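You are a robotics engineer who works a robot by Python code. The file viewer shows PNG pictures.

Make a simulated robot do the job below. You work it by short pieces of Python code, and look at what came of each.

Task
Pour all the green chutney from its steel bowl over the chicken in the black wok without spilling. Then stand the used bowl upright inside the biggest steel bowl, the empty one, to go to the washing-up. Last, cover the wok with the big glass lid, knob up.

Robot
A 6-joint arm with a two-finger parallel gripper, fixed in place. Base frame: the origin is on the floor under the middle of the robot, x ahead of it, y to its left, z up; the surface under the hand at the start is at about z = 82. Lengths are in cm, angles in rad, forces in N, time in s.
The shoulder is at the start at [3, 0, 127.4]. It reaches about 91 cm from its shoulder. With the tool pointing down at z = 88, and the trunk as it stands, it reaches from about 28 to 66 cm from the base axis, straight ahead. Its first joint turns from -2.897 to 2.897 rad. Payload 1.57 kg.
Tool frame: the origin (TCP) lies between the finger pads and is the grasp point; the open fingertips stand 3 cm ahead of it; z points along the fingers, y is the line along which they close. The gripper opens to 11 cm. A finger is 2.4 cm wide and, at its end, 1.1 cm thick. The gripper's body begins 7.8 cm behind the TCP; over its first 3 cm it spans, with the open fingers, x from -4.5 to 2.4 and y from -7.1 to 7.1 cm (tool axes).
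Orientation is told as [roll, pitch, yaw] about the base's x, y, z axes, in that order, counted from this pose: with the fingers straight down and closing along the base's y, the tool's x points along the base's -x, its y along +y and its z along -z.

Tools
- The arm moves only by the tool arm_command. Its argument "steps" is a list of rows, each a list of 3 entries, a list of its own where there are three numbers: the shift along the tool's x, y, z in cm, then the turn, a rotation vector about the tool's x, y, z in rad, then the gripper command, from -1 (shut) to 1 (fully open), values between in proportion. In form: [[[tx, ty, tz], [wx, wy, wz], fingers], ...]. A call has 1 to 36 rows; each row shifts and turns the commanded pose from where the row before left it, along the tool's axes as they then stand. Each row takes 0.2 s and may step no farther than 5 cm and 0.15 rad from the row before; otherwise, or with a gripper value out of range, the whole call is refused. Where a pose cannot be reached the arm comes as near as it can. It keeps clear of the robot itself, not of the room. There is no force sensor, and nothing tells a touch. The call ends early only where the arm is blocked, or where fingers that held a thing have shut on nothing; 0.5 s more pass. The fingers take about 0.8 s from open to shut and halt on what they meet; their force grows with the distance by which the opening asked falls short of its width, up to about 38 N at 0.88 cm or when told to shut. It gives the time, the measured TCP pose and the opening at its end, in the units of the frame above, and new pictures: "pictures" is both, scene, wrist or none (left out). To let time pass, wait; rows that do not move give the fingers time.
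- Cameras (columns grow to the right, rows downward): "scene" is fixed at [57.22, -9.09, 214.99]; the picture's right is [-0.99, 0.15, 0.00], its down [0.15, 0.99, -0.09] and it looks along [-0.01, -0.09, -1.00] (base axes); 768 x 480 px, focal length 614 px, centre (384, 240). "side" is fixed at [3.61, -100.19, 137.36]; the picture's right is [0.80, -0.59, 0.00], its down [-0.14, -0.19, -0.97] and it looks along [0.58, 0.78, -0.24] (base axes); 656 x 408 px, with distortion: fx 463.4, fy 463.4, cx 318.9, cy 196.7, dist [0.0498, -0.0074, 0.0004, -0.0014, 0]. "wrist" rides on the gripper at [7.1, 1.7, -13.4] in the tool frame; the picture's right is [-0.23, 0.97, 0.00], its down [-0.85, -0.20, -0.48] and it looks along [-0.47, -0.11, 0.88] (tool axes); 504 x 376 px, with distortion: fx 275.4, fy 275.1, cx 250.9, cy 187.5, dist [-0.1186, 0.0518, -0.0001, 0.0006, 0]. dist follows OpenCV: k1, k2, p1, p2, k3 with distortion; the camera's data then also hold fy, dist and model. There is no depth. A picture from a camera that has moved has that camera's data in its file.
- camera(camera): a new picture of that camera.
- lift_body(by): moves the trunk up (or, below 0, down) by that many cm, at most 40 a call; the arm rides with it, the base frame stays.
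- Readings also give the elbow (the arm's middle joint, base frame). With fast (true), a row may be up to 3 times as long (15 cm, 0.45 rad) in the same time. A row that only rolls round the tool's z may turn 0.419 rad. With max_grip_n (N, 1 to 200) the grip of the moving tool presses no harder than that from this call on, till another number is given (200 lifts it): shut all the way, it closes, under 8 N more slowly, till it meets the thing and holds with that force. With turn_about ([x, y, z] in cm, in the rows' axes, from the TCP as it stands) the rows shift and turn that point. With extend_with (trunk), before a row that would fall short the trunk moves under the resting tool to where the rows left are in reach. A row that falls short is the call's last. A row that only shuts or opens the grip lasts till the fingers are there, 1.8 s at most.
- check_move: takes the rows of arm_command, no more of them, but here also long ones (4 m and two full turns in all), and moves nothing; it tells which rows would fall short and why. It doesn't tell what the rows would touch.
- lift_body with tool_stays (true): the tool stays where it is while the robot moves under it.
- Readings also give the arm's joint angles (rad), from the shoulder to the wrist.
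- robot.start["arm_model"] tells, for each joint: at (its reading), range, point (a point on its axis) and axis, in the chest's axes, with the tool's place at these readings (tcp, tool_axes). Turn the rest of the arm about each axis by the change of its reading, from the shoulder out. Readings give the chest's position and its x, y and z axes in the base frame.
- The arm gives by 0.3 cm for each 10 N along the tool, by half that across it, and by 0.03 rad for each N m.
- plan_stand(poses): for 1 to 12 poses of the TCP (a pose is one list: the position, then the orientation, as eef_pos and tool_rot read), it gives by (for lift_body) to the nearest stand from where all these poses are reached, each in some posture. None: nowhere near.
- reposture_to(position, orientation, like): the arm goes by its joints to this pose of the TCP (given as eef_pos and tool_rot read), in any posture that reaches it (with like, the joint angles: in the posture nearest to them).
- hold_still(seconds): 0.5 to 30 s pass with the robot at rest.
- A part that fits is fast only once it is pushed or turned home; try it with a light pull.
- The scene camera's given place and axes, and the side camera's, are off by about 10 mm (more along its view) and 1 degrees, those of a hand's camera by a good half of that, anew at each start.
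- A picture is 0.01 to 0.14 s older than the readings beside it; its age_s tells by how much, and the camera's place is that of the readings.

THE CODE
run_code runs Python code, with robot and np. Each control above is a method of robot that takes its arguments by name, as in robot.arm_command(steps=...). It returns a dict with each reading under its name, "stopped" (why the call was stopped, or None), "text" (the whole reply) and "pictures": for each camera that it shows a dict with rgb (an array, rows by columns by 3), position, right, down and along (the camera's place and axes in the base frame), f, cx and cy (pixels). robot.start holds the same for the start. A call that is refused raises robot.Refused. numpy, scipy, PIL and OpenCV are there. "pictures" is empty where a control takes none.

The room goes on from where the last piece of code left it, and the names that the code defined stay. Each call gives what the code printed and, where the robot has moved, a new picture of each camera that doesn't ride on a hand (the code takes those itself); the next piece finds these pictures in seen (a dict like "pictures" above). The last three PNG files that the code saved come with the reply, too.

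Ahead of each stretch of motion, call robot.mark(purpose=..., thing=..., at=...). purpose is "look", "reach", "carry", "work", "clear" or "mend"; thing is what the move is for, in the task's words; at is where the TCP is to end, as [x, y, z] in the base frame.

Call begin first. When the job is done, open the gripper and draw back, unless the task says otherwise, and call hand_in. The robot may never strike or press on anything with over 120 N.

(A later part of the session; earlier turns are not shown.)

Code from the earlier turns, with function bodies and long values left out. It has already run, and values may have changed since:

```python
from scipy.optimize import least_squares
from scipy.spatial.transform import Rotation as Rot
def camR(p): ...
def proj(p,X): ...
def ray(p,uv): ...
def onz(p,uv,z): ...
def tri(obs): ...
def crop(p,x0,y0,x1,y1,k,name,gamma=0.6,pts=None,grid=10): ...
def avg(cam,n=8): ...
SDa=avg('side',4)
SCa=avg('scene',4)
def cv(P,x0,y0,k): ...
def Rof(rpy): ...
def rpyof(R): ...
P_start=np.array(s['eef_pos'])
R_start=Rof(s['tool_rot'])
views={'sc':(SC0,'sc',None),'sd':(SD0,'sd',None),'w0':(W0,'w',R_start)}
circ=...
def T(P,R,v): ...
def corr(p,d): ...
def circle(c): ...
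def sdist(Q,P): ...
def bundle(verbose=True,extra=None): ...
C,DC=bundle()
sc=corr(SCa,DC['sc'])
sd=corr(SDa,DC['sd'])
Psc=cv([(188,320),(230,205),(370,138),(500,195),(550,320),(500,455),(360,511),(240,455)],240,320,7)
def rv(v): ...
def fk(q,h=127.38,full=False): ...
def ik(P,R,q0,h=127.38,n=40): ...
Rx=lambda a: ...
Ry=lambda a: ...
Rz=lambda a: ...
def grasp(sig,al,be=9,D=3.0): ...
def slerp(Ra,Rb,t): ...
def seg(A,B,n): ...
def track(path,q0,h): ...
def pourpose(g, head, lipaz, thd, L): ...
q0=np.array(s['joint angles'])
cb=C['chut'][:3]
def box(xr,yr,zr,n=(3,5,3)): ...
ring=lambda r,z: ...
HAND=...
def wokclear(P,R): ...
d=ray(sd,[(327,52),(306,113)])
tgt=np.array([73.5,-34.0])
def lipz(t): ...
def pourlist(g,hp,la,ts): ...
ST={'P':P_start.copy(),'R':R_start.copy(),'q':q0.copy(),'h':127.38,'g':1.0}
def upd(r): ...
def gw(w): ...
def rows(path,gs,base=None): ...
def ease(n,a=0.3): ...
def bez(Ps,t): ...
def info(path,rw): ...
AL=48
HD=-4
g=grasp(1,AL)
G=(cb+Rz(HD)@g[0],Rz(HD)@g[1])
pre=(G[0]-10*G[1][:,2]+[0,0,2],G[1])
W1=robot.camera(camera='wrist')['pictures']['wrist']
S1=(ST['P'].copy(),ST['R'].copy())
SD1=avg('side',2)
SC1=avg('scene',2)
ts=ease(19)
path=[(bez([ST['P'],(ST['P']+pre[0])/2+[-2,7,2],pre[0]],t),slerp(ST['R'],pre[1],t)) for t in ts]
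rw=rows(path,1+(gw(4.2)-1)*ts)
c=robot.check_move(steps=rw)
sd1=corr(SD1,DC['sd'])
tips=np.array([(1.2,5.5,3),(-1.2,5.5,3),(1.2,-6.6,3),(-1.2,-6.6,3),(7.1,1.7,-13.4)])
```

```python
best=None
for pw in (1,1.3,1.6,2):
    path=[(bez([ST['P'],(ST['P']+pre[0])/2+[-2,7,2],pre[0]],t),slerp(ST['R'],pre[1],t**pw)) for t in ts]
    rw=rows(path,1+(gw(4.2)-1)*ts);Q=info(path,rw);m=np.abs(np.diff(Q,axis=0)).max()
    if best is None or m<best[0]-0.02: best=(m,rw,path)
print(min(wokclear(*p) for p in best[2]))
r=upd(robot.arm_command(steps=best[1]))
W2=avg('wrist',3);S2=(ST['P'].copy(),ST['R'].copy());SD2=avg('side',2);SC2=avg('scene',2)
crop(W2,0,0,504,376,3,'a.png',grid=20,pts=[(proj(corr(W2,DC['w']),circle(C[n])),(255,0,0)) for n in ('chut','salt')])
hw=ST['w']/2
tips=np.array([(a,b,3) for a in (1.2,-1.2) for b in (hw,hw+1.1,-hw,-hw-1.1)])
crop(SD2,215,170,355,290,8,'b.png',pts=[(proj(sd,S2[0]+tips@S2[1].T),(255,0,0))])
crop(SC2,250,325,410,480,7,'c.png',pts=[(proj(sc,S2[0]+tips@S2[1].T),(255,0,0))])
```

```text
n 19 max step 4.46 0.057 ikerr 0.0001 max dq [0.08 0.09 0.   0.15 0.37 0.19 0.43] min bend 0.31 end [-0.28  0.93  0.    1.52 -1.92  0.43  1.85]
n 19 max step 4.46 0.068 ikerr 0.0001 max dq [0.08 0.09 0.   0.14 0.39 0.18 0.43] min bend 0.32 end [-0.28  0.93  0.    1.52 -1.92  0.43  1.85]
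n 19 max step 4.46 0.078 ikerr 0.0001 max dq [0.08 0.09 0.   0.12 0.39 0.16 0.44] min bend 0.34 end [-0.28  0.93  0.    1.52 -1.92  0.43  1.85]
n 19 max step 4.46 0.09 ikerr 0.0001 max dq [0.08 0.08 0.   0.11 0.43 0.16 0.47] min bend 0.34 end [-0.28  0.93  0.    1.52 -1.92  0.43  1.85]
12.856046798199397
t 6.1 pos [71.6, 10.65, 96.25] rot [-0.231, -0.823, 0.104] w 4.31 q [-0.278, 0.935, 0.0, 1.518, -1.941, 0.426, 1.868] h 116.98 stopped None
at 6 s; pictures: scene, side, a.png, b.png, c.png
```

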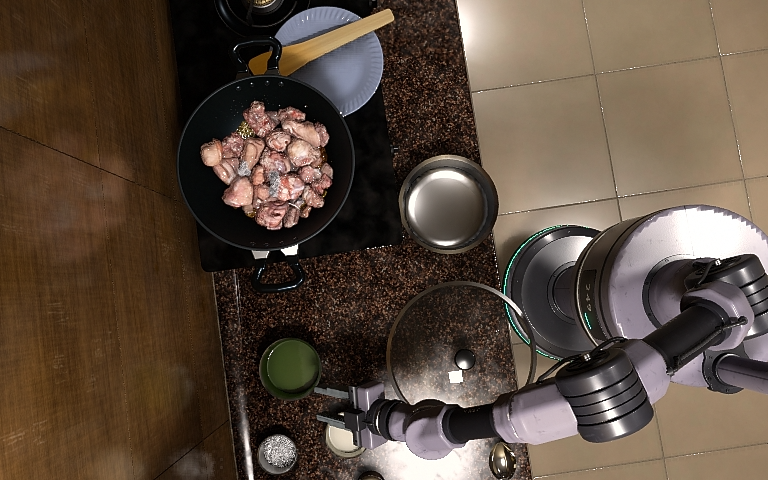

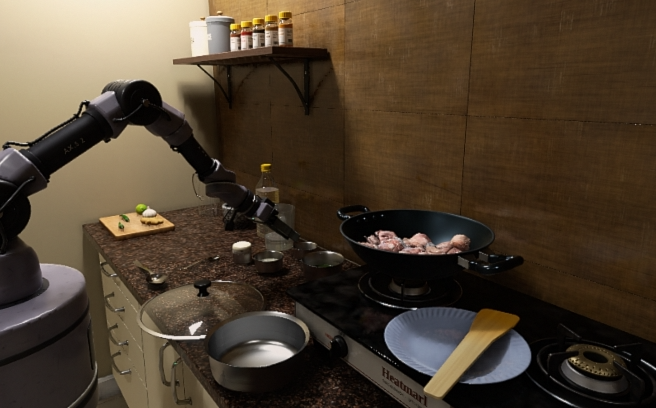

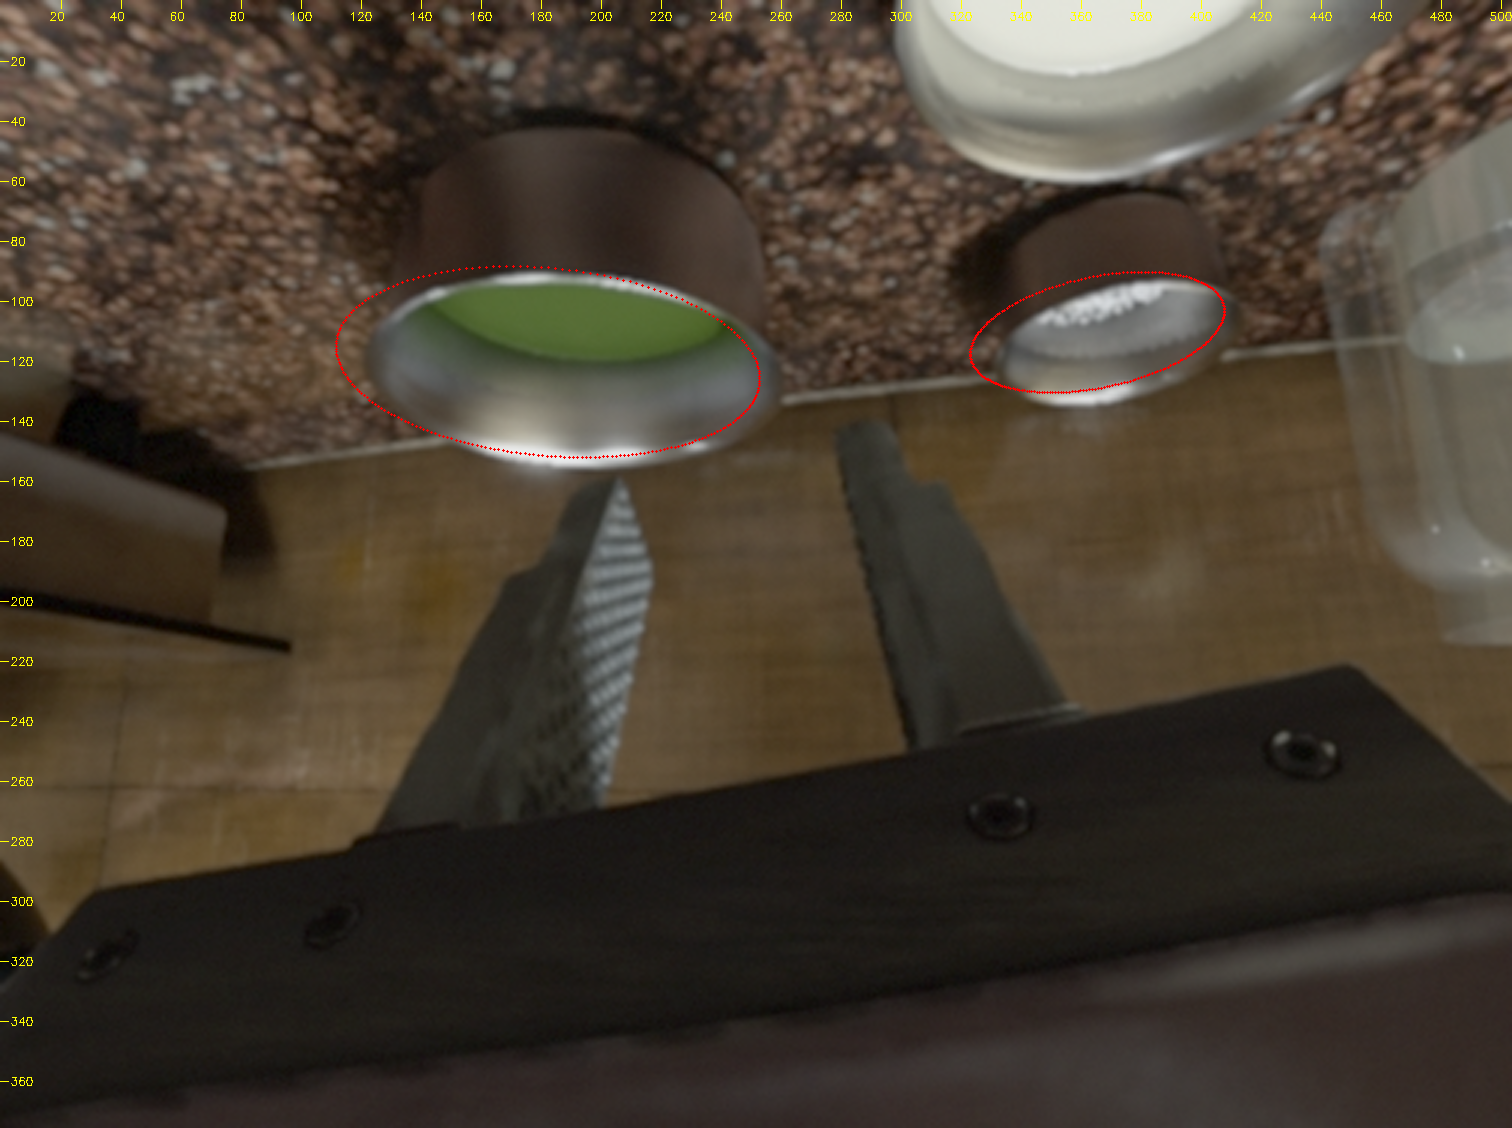

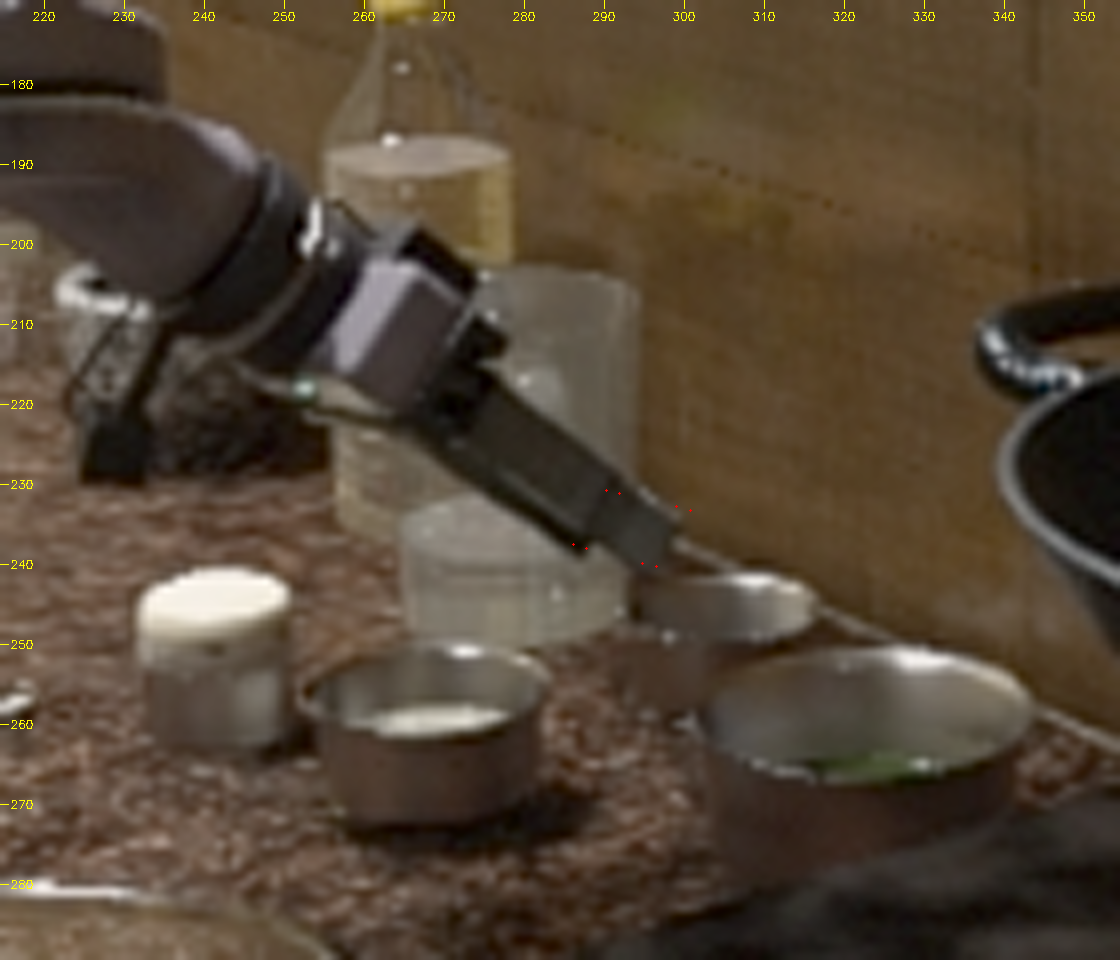

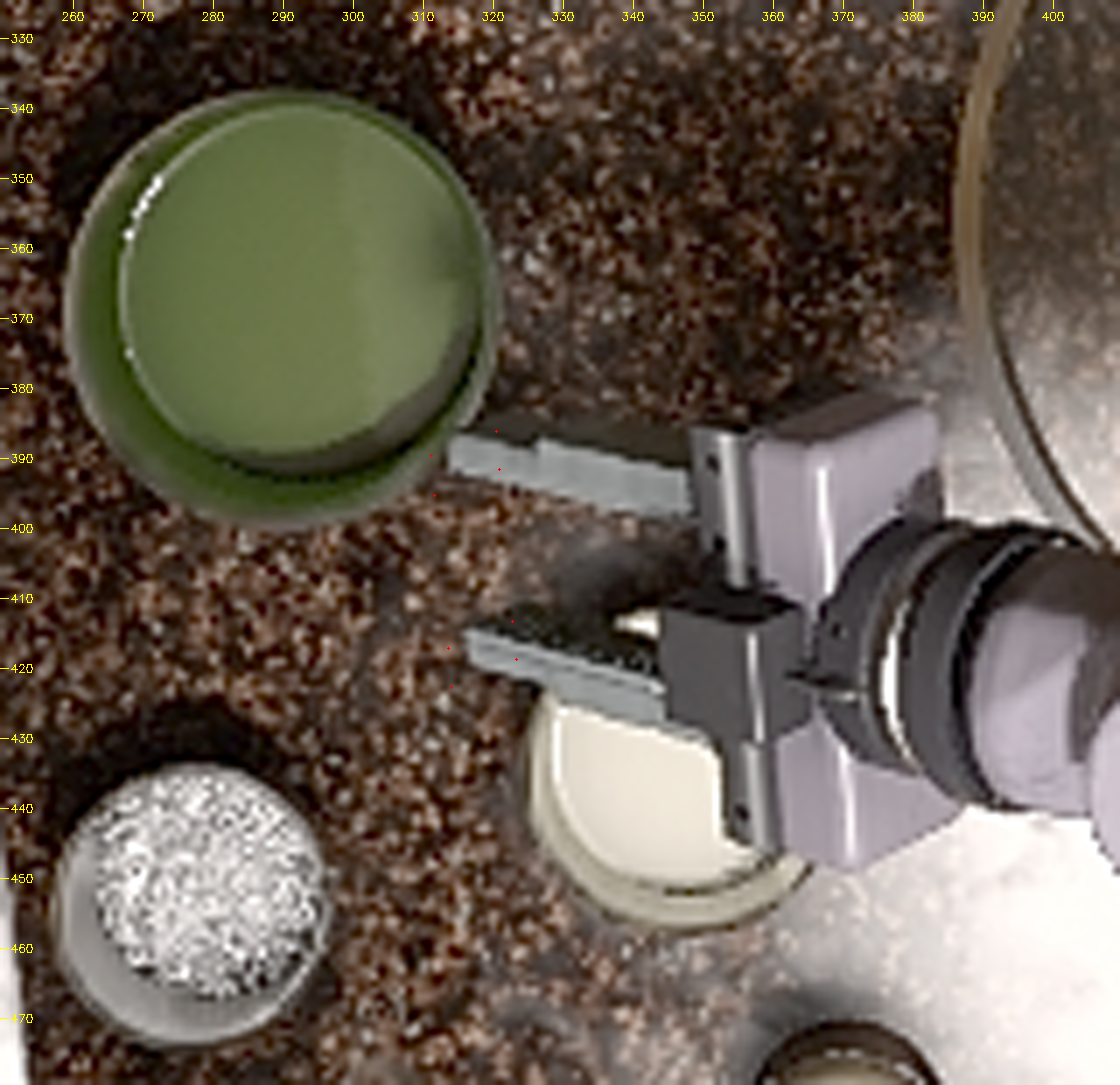

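```python
views['w1']=(W1,'w',None);views['w2']=(W2,'w',None)
circ+=[('chut','w2',cv([(366,360),(385,315),(440,285),(530,270),(620,277),(700,300),(760,340),(780,385),(755,425),(690,455),(590,468),(500,460),(420,430),(378,395)],0,0,3)),
('salt','w2',cv([(994,365),(1020,322),(1080,290),(1160,277),(1220,290),(1240,320),(1210,365),(1150,393),(1080,406),(1015,395)],0,0,3)),
('cream','w2',cv([(895,40),(915,110),(980,165),(1080,184),(1170,167),(1280,120),(1370,55)],0,0,3)),
('big','w1',cv([(51,400),(85,260),(190,145),(330,103),(460,140),(550,250),(586,400),(550,530),(450,630),(310,668),(180,630),(85,530)],220,0,5)),
('lid','w1',cv([(765,0),(700,130),(673,290),(695,430),(770,540),(880,603),(980,617),(1120,580),(1260,475),(1370,325)],220,0,5)),
('knob','w1',cv([(1196,238),(1158,197),(1125,316),(1088,275)],220,0,5)),
('cream','w1',cv([(1207,810),(1240,740),(1300,697),(1350,688),(1395,715),(1404,760),(1365,835),(1280,880),(1225,860)],220,0,5)),
('wok','w1',cv([(20,1140),(150,1092),(300,1076),(450,1097),(560,1145),(625,1200)],220,0,5))]
f=1.05;S0=(P_start,R_start)
known=[(v,T(*S,t),cv(uv,*k)[0],sg) for v,S,t,uv,k,sg in [
('sd',S0,(f,5.5,3),(252,768),(215,0,10),1),('sd',S0,(-f,5.5,3),(370,768),(215,0,10),1),('sd',S0,(f,-6.6,3),(628,753),(215,0,10),1),('sd',S0,(-f,-6.6,3),(747,752),(215,0,10),1),
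('sd',S1,(f,5.5,3),(405,966),(185,0,7),1),('sd',S1,(-f,5.5,3),(488,961),(185,0,7),1),('sd',S1,(f,-6.6,3),(660,1009),(185,0,7),1),('sd',S1,(-f,-6.6,3),(746,1001),(185,0,7),1),
('sc',S0,(-f,6.6,3),(268,1005),(450,20,8),1.5),('sc',S0,(f,6.6,3),(405,985),(450,20,8),2),
('w0',S0,(f,5.5,3),(572,655),(220,0,5),1.5),('w0',S0,(-f,5.5,3),(583,830),(220,0,5),1.5),('w0',S0,(f,-5.5,3),(313,343),(0,0,2),1.5),('w0',S0,(-f,-5.5,3),(337,402),(0,0,2),1.5),
('w2',S2,(f,-hw,3),(620,478),(0,0,3),1.5),('w2',S2,(-f,-hw,3),(654,570),(0,0,3),1.5),('w2',S2,(f,hw,3),(835,428),(0,0,3),1.5),
('sc',S2,(-f,-hw-1.1,3),(449,433),(250,325,7),.8),('sc',S2,(-f,-hw,3),(449,470),(250,325,7),.8),('sc',S2,(-f,hw,3),(466,629),(250,325,7),.8),('sc',S2,(-f,hw+1.1,3),(466,665),(250,325,7),.8),
('sd',S2,(-f,-hw-1.1,3),(683,522),(215,170,8),1),('sd',S2,(f,-hw-1.1,3),(655,572),(215,170,8),1),('sd',S2,(f,hw,3),(585,556),(215,170,8),1)]]
C,DC=bundle()
sc=corr(SCa,DC['sc']); sd=corr(SDa,DC['sd']); w2=corr(W2,DC['w'])
Pw=cv([(432,305),(480,335),(540,355),(610,361),(680,350),(725,328)],0,0,3)
o=least_squares(lambda x:np.r_[sdist(proj(sc,circle([*C['chut'][:2],*x])),Psc),sdist(proj(w2,circle([*C['chut'][:2],*x])),Pw)],[84,5.5]);print('level',o.x,np.round(o.fun,1))
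d=ray(w2,cv([(300,460),(850,392),(1300,350)],0,0,3));print('wall',onz(sc,[(213,275),(237,478)],82),w2['position']+d*((94.4-w2['position'][0])/d[:,0])[:,None])
crop(W2,100,20,320,200,6,'a.png',grid=20,pts=[(proj(w2,circle(C['chut'])),(255,0,0)),(proj(w2,circle([*C['chut'][:2],*o.x])),(0,255,255)),(proj(w2,circle([*C['chut'][:2],82.7,5.4])),(255,255,0))])
```

```text
rms 0.9487664017803944
[[ 0.154 -0.414 -0.991  0.008  0.009 -0.001]
 [-0.138 -1.048  0.483  0.002  0.009 -0.01 ]
 [ 0.024  0.047  0.693 -0.014 -0.008 -0.008]]
chut [79.73  3.78 88.02  6.39] [0.09 0.06 0.08 0.03]
cream [69.97 18.9  86.8   4.78] [0.1  0.07 0.1  0.03]
salt [85.01 20.86 86.05  4.15] [0.12 0.08 0.1  0.03]
big [ 42.47 -25.05  89.74  10.36] [0.1  0.09 0.11 0.03]
lid [43.89  7.05 82.81 16.08] [0.1  0.11 0.13 0.04]
knob [43.96  7.   88.96  2.12] [0.09 0.11 0.15 0.04]
wok [ 75.51 -35.01 107.9   15.99] [0.1  0.08 0.1  0.05]
level [84.12838669  5.54177915] [ 0.2  0.5  0.3 -0.3 -0.7 -0.2  0.1  0.  -0.4 -0.5 -0.   0.1  0.3  0.5]
wall [[ 94.67089736 -17.96517988  82.        ]
 [ 95.00430444  25.57915754  82.        ]] [[ 94.4        -20.14114679  82.31704938]
 [ 94.4         11.11715765  82.27362557]
 [ 94.4         31.4844901   82.38840289]]
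at 6 s; pictures: a.png
```

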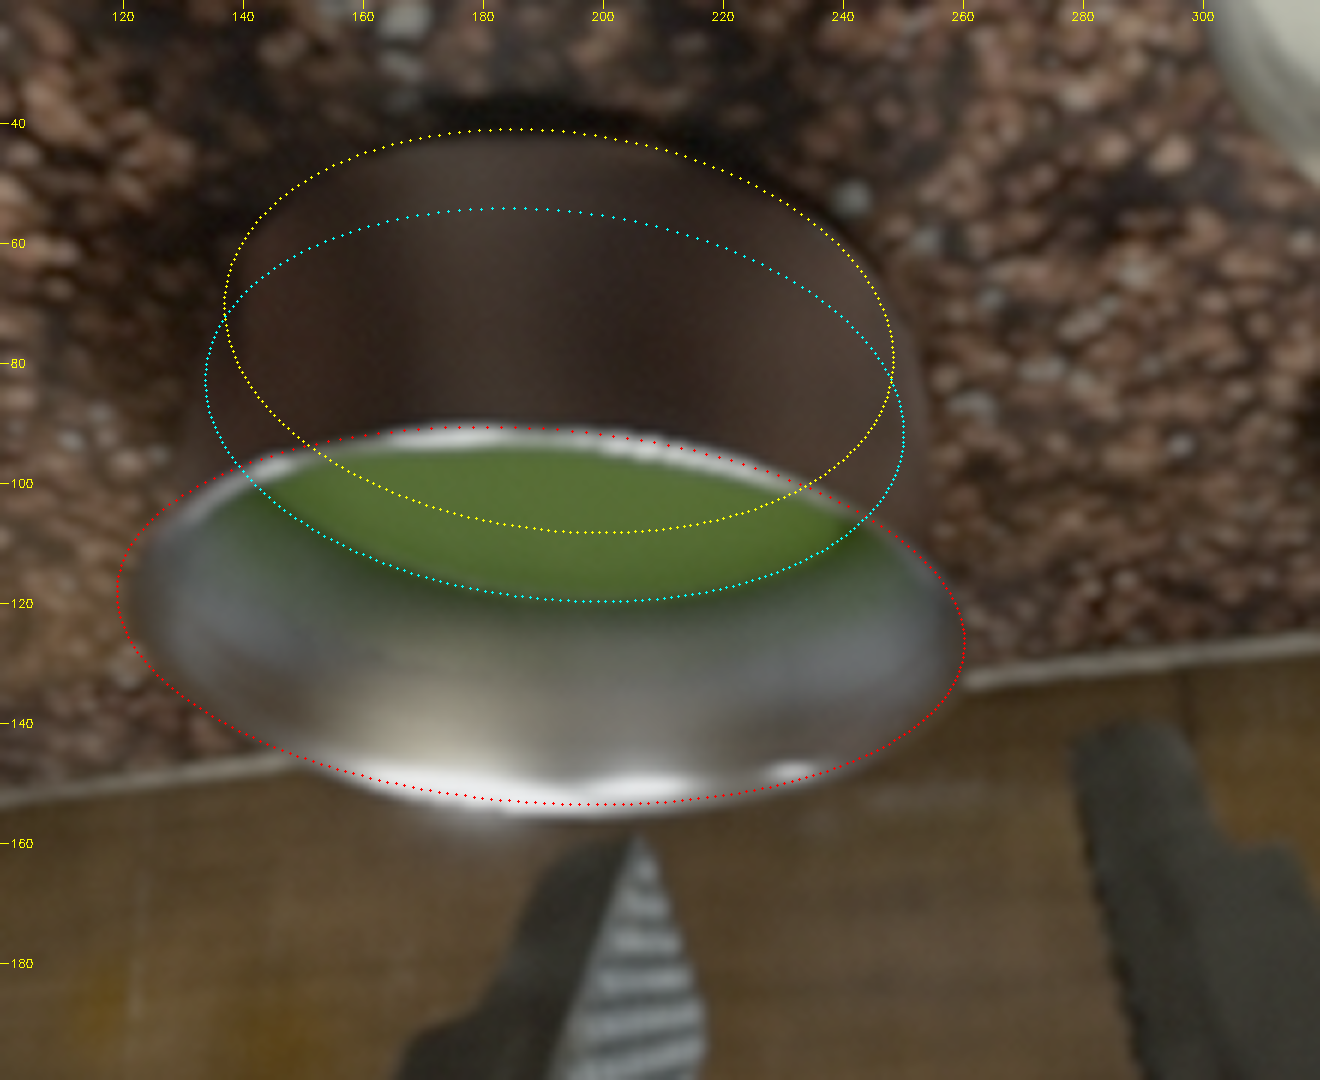

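```python
cb=C['chut'][:3].copy(); cw=C['wok'][:3].copy()
g=grasp(1,AL,9,3.1); g=(g[0]+[0,0.08,0],g[1])
G=(cb+Rz(HD)@g[0],Rz(HD)@g[1]);print(G[0],rpyof(G[1]))
robot.mark(purpose='reach',thing='steel bowl of green chutney',at=G[0].tolist())
ts=ease(9,0.4)
path=[(bez([ST['P'],G[0]+[-1.5,0.3,4.5],G[0]],t),slerp(ST['R'],G[1],t)) for t in ts]
rw=rows(path,np.interp(ts,[0,1],[gw(4.2),gw(3.2)]));info(path,rw)
r=upd(robot.arm_command(steps=rw))
W3=avg('wrist',3);S3=(ST['P'].copy(),ST['R'].copy());SD3=avg('side',2);SC3=avg('scene',2)
crop(W3,0,0,504,376,3,'a.png',grid=20,pts=[(proj(corr(W3,DC['w']),circle(C[n])),(255,0,0)) for n in ('chut',)])
crop(SD3,215,180,355,290,8,'b.png')
crop(SC3,250,325,410,480,7,'c.png')
```

```text
[79.47236656  9.80321478 87.78718057] [-0.23242411 -0.82418642  0.10220781]
n 9 max step 1.95 0.001 ikerr 0.0001 max dq [0.01 0.06 0.   0.09 0.07 0.01 0.08] min bend 0.38 end [-0.23  1.31  0.    0.99 -1.54  0.38  1.43]
t 8.3 pos [79.51, 9.94, 87.75] rot [-0.236, -0.825, 0.104] w 3.3 q [-0.229, 1.312, 0.0, 0.988, -1.543, 0.38, 1.433] h 116.98 stopped None
at 8 s; pictures: scene, side, a.png, b.png, c.png
```

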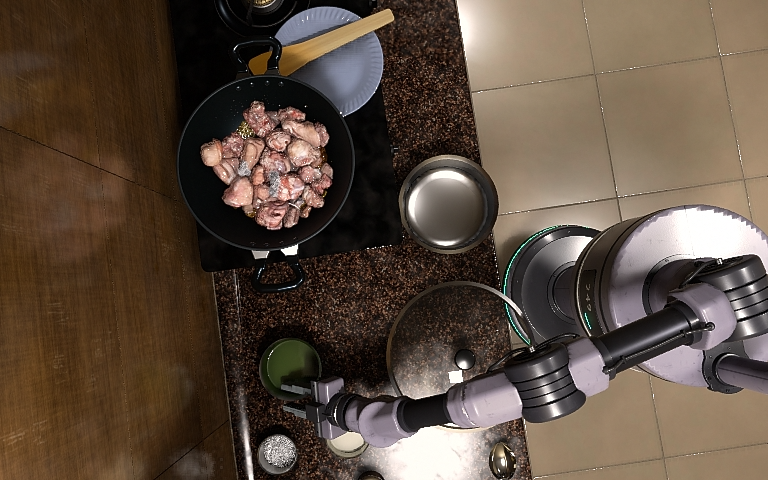

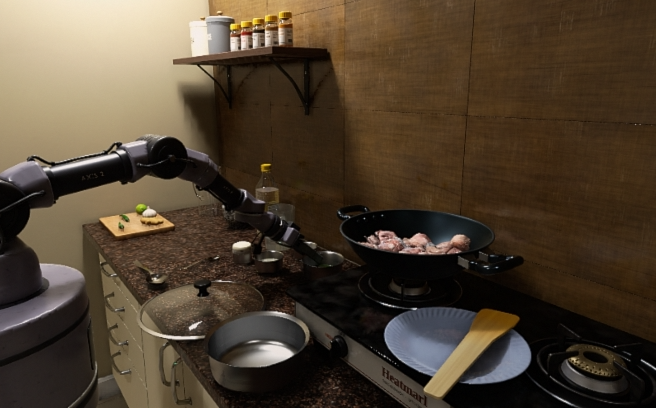

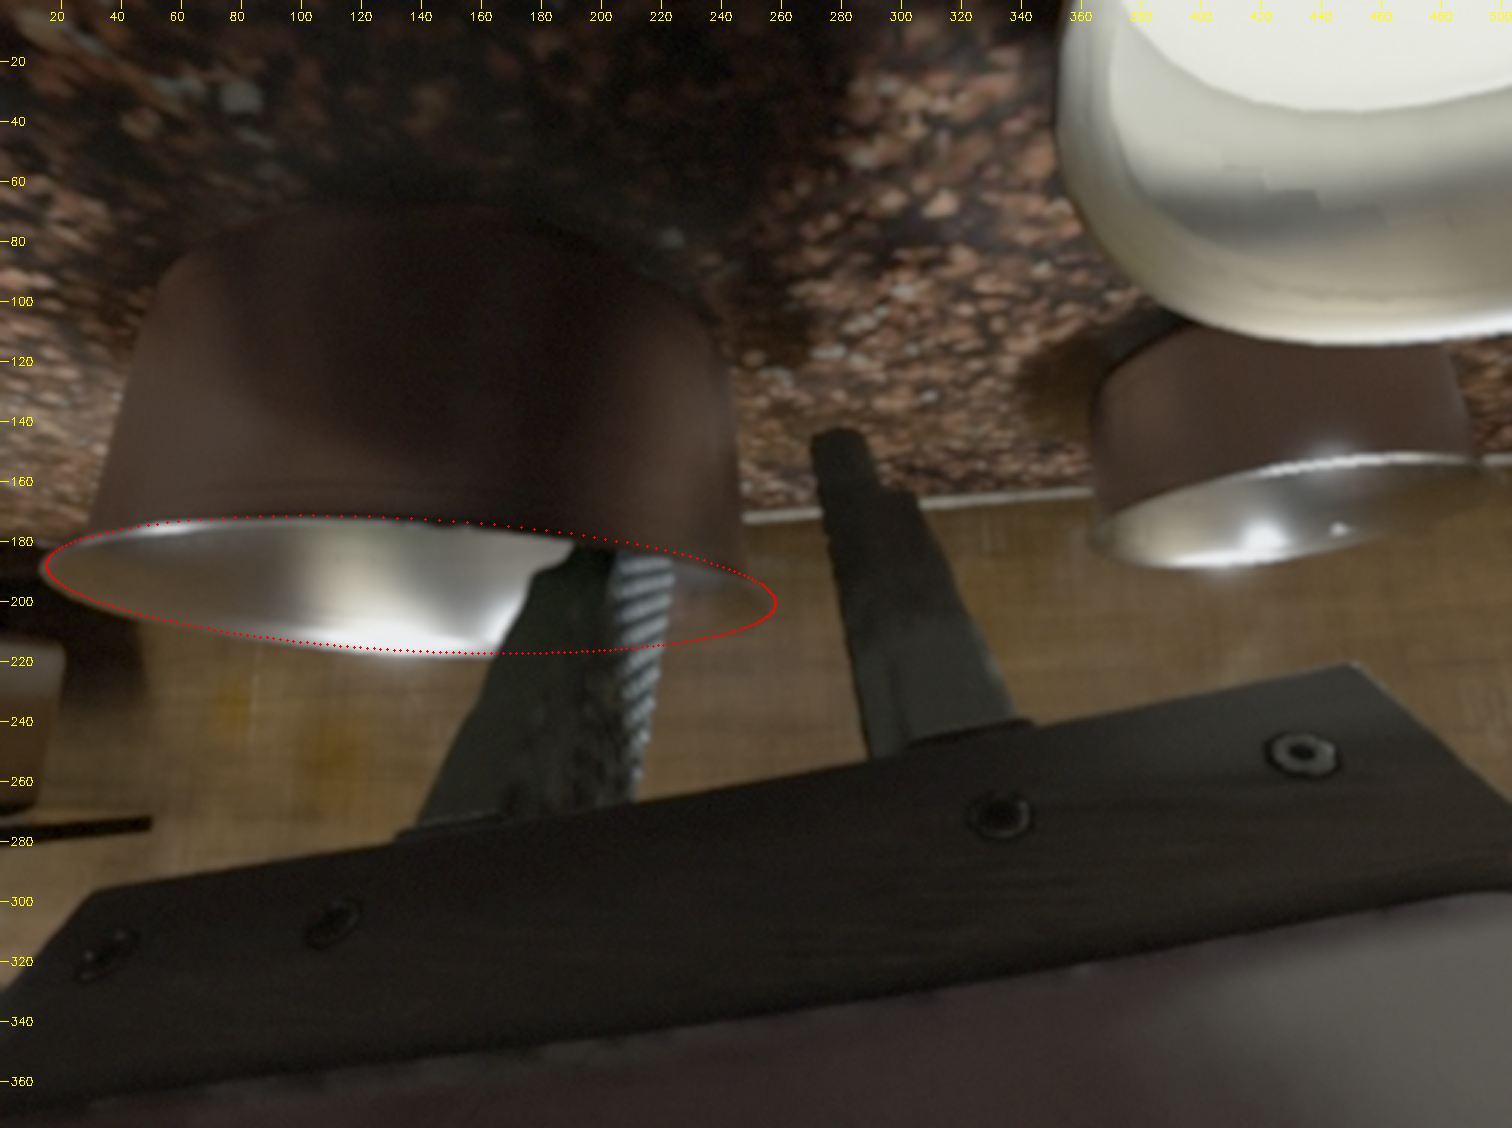

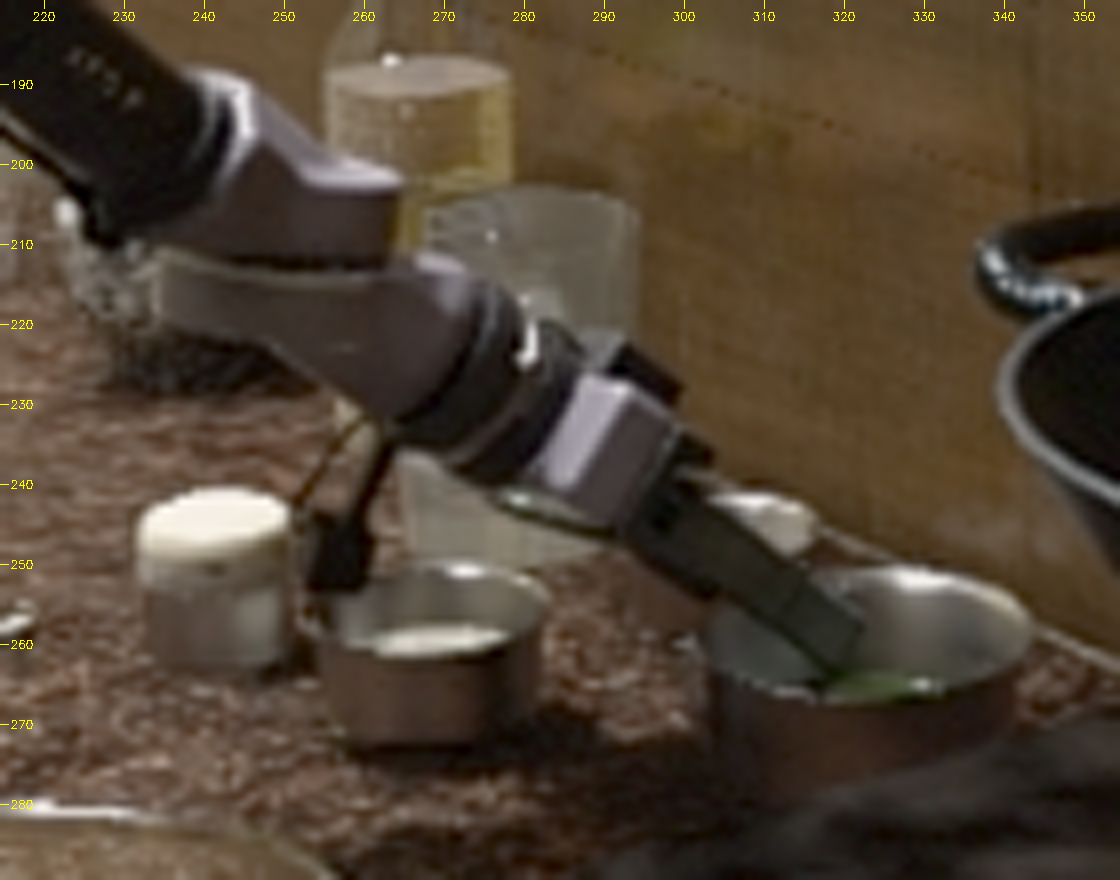

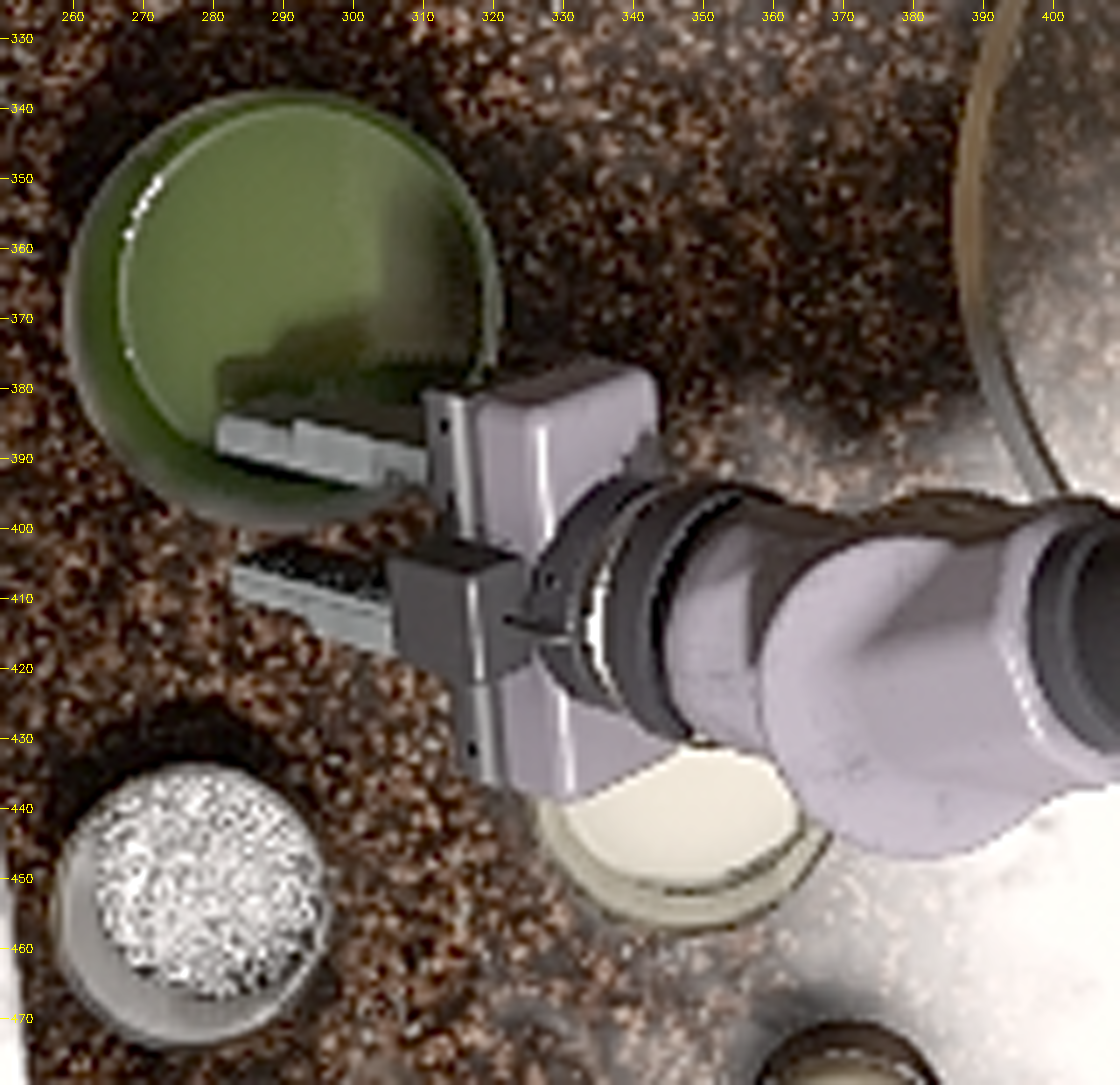

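```python
Z=[0,0,0]
r=upd(robot.arm_command(steps=[[[0,-0.08,0],Z,gw(2.2)],[[0,-0.07,0],Z,gw(1.3)],[Z,Z,-1]]))
W4=avg('wrist',3);S4=(ST['P'].copy(),ST['R'].copy());SD4=avg('side',2);SC4=avg('scene',2)
crop(W4,0,0,504,376,3,'a.png',grid=20,pts=[(proj(corr(W4,DC['w']),circle(C[n])),(255,0,0)) for n in ('chut',)])
crop(SD4,215,180,355,290,8,'b.png')
crop(SC4,250,325,410,480,7,'c.png')
```

```text
t 9.7 pos [79.39, 9.74, 87.91] rot [-0.247, -0.822, 0.113] w 1.1 q [-0.229, 1.311, 0.0, 0.988, -1.538, 0.386, 1.417] h 116.98 stopped None
at 10 s; pictures: scene, side, a.png, b.png, c.png
```

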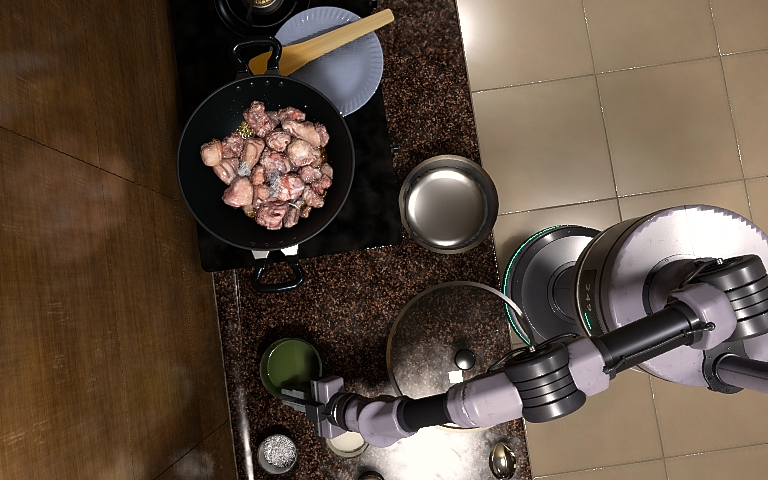

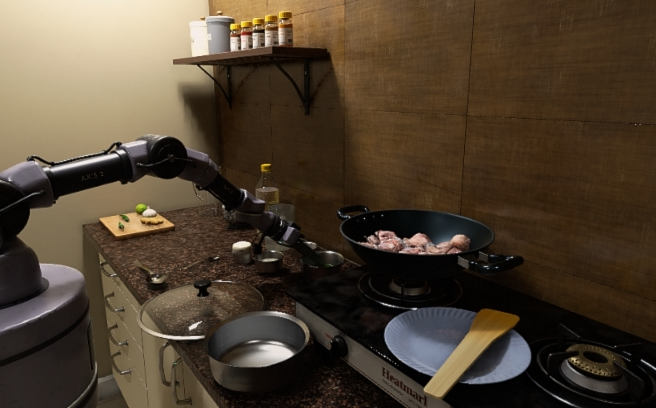

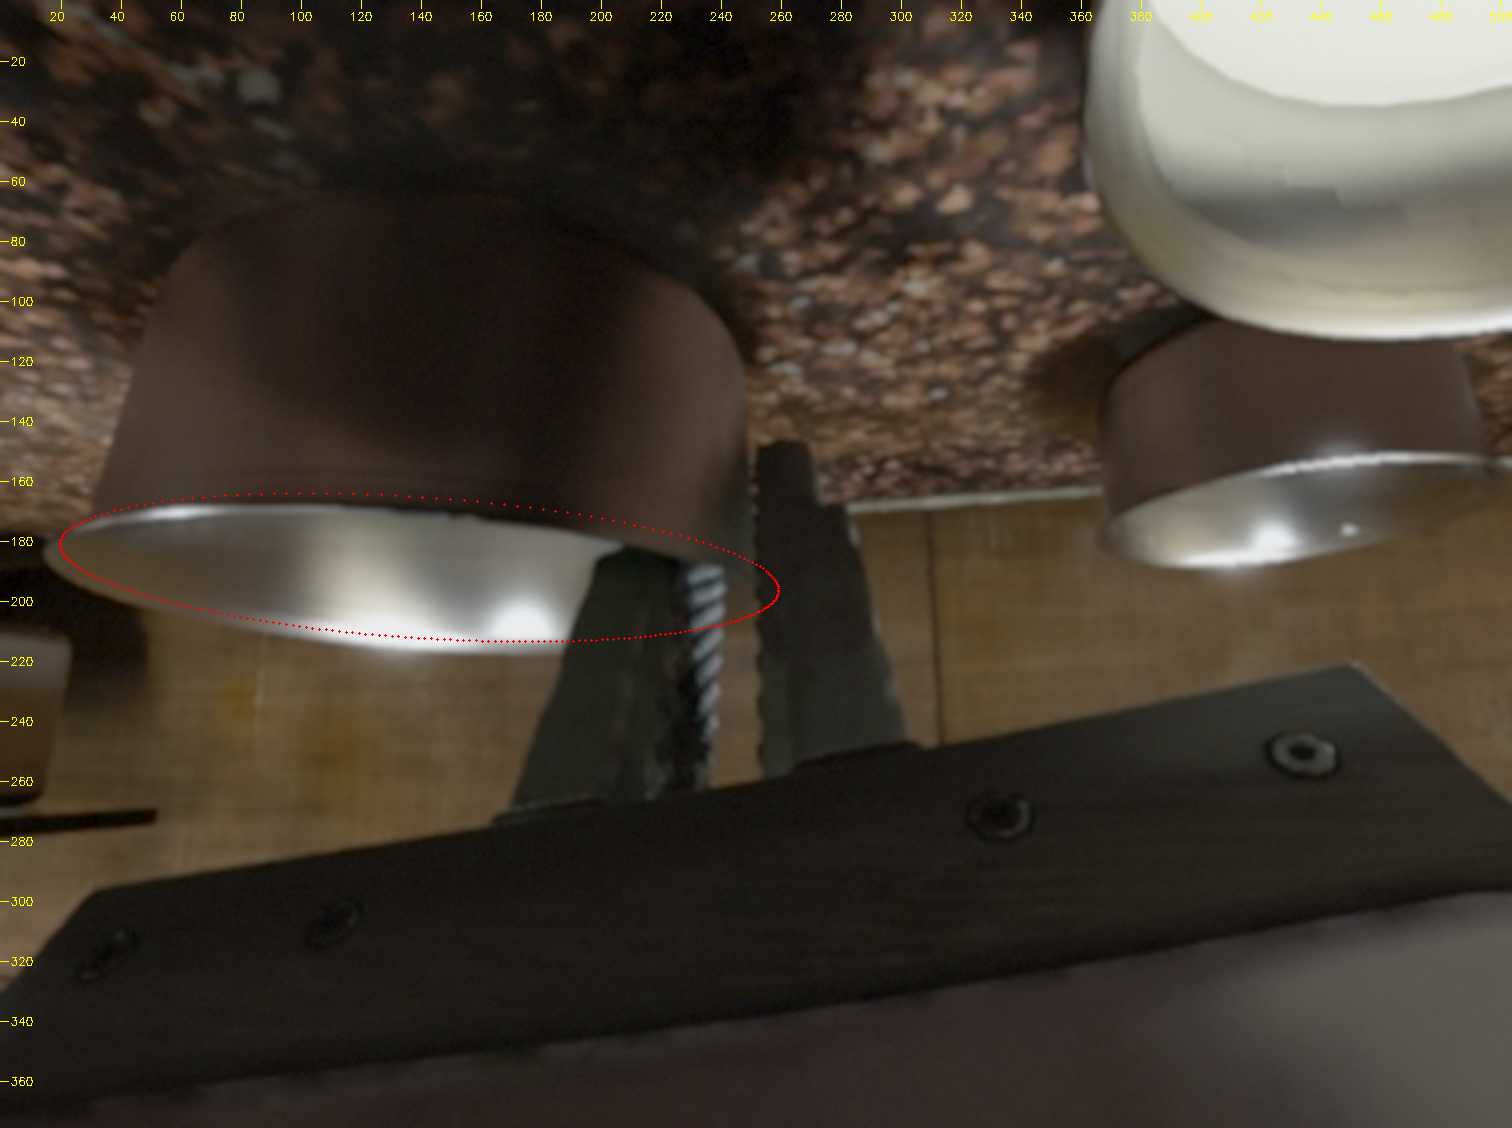

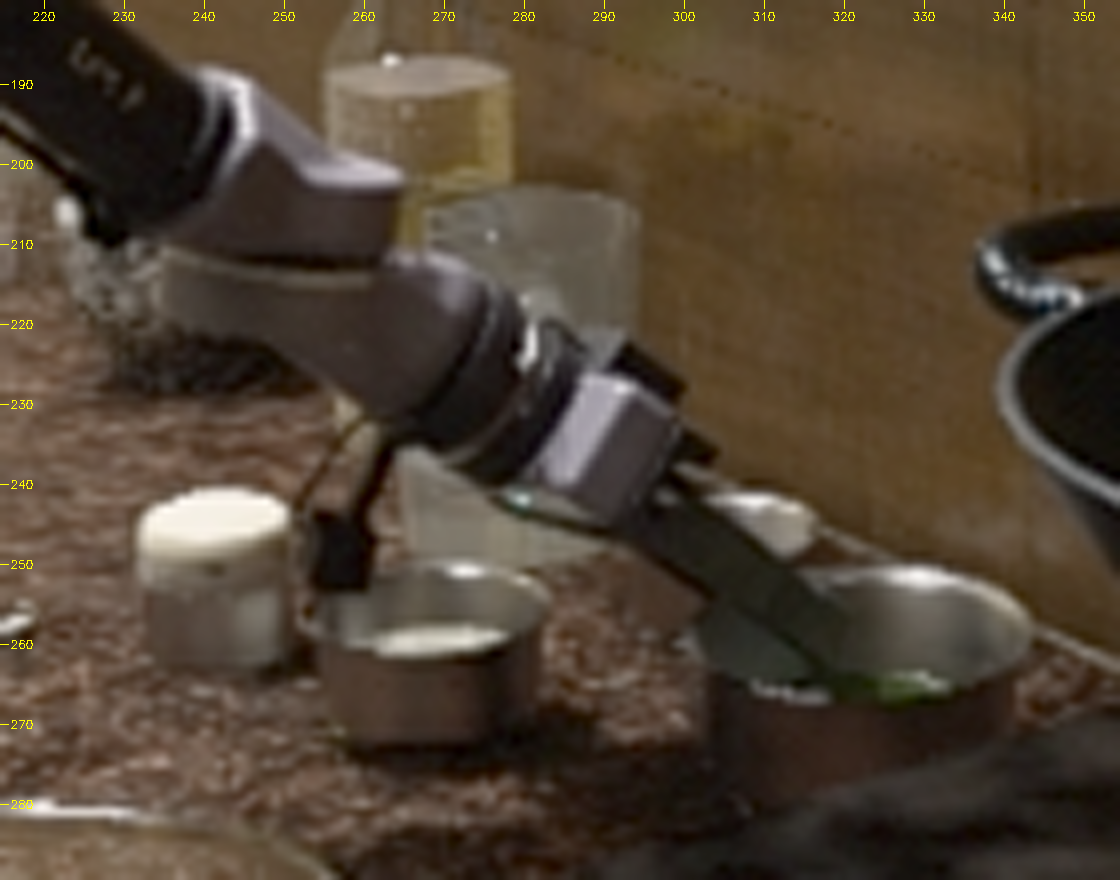

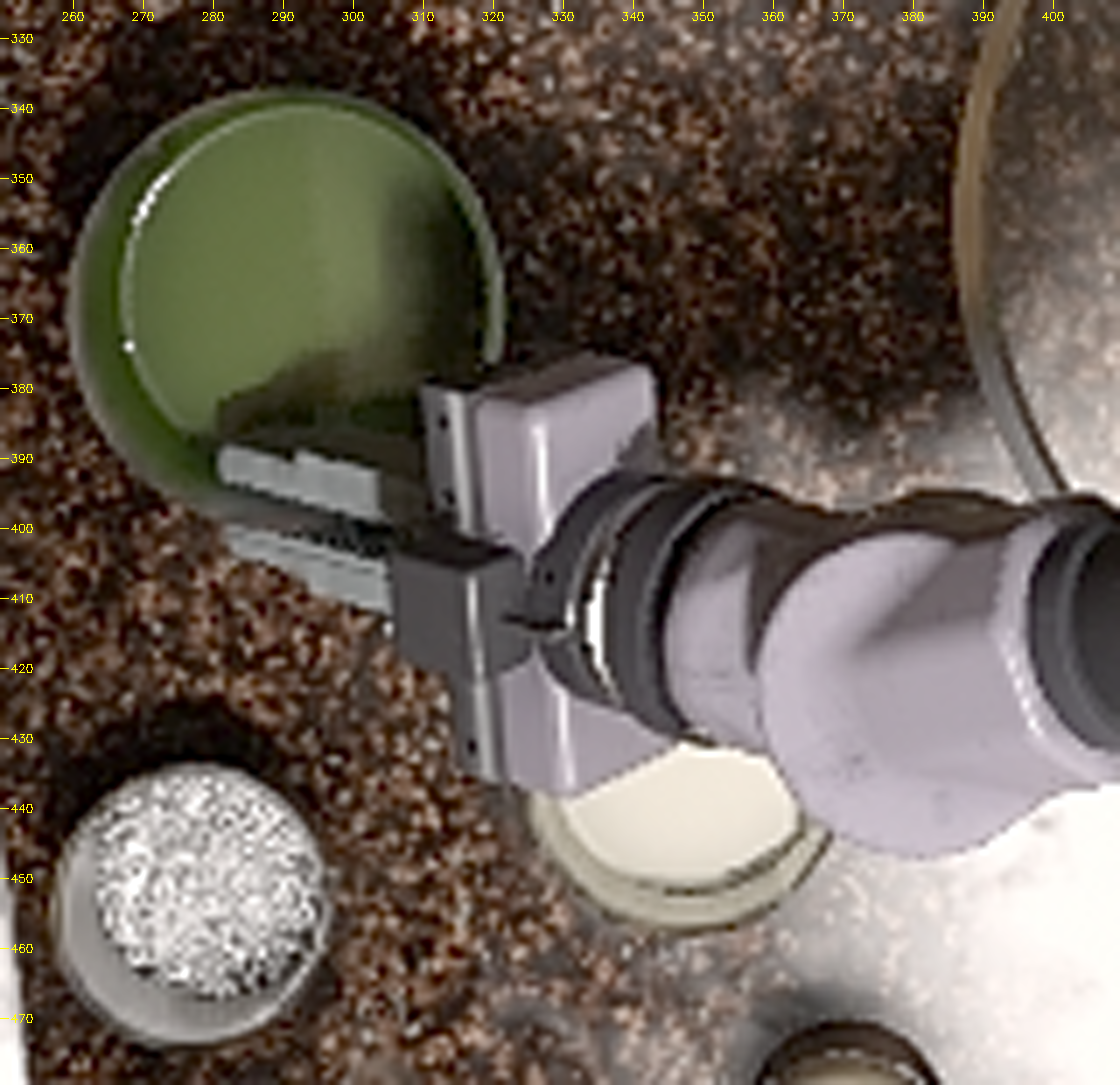

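```python
U=(ST['P']+[-1.5,0,11],Rx(-2)@ST['R'])
robot.mark(purpose='carry',thing='steel bowl of green chutney',at=[79,-21.5,117])
ts=ease(8,0.45)
path=[(bez([ST['P'],ST['P']+[0,0,5],U[0]],t),slerp(ST['R'],U[1],min(1,3*t))) for t in ts]
rw=rows(path,-1);info(path,rw)
r=upd(robot.arm_command(steps=rw))
W5=avg('wrist',3);S5=(ST['P'].copy(),ST['R'].copy());SD5=avg('side',2);SC5=avg('scene',2)
rim_t=(circle(C['chut'])-S3[0])@S3[1]
crop(W5,0,30,330,260,4,'a.png',grid=20,pts=[(proj(corr(W5,DC['w']),S5[0]+rim_t@S5[1].T),(255,0,0))])
crop(SD5,255,170,365,280,9,'b.png')
crop(SC5,245,330,365,450,8,'c.png')
```

```text
n 8 max step 2.09 0.017 ikerr 0.0001 max dq [0.   0.05 0.   0.04 0.03 0.02 0.05] min bend 0.39 end [-0.24  1.04  0.    1.18 -1.38  0.45  1.2 ]
t 11.6 pos [77.94, 9.67, 98.91] rot [-0.276, -0.822, 0.138] w 1.03 q [-0.239, 1.038, 0.0, 1.19, -1.381, 0.428, 1.216] h 116.98 stopped None
at 12 s; pictures: scene, side, a.png, b.png, c.png
```

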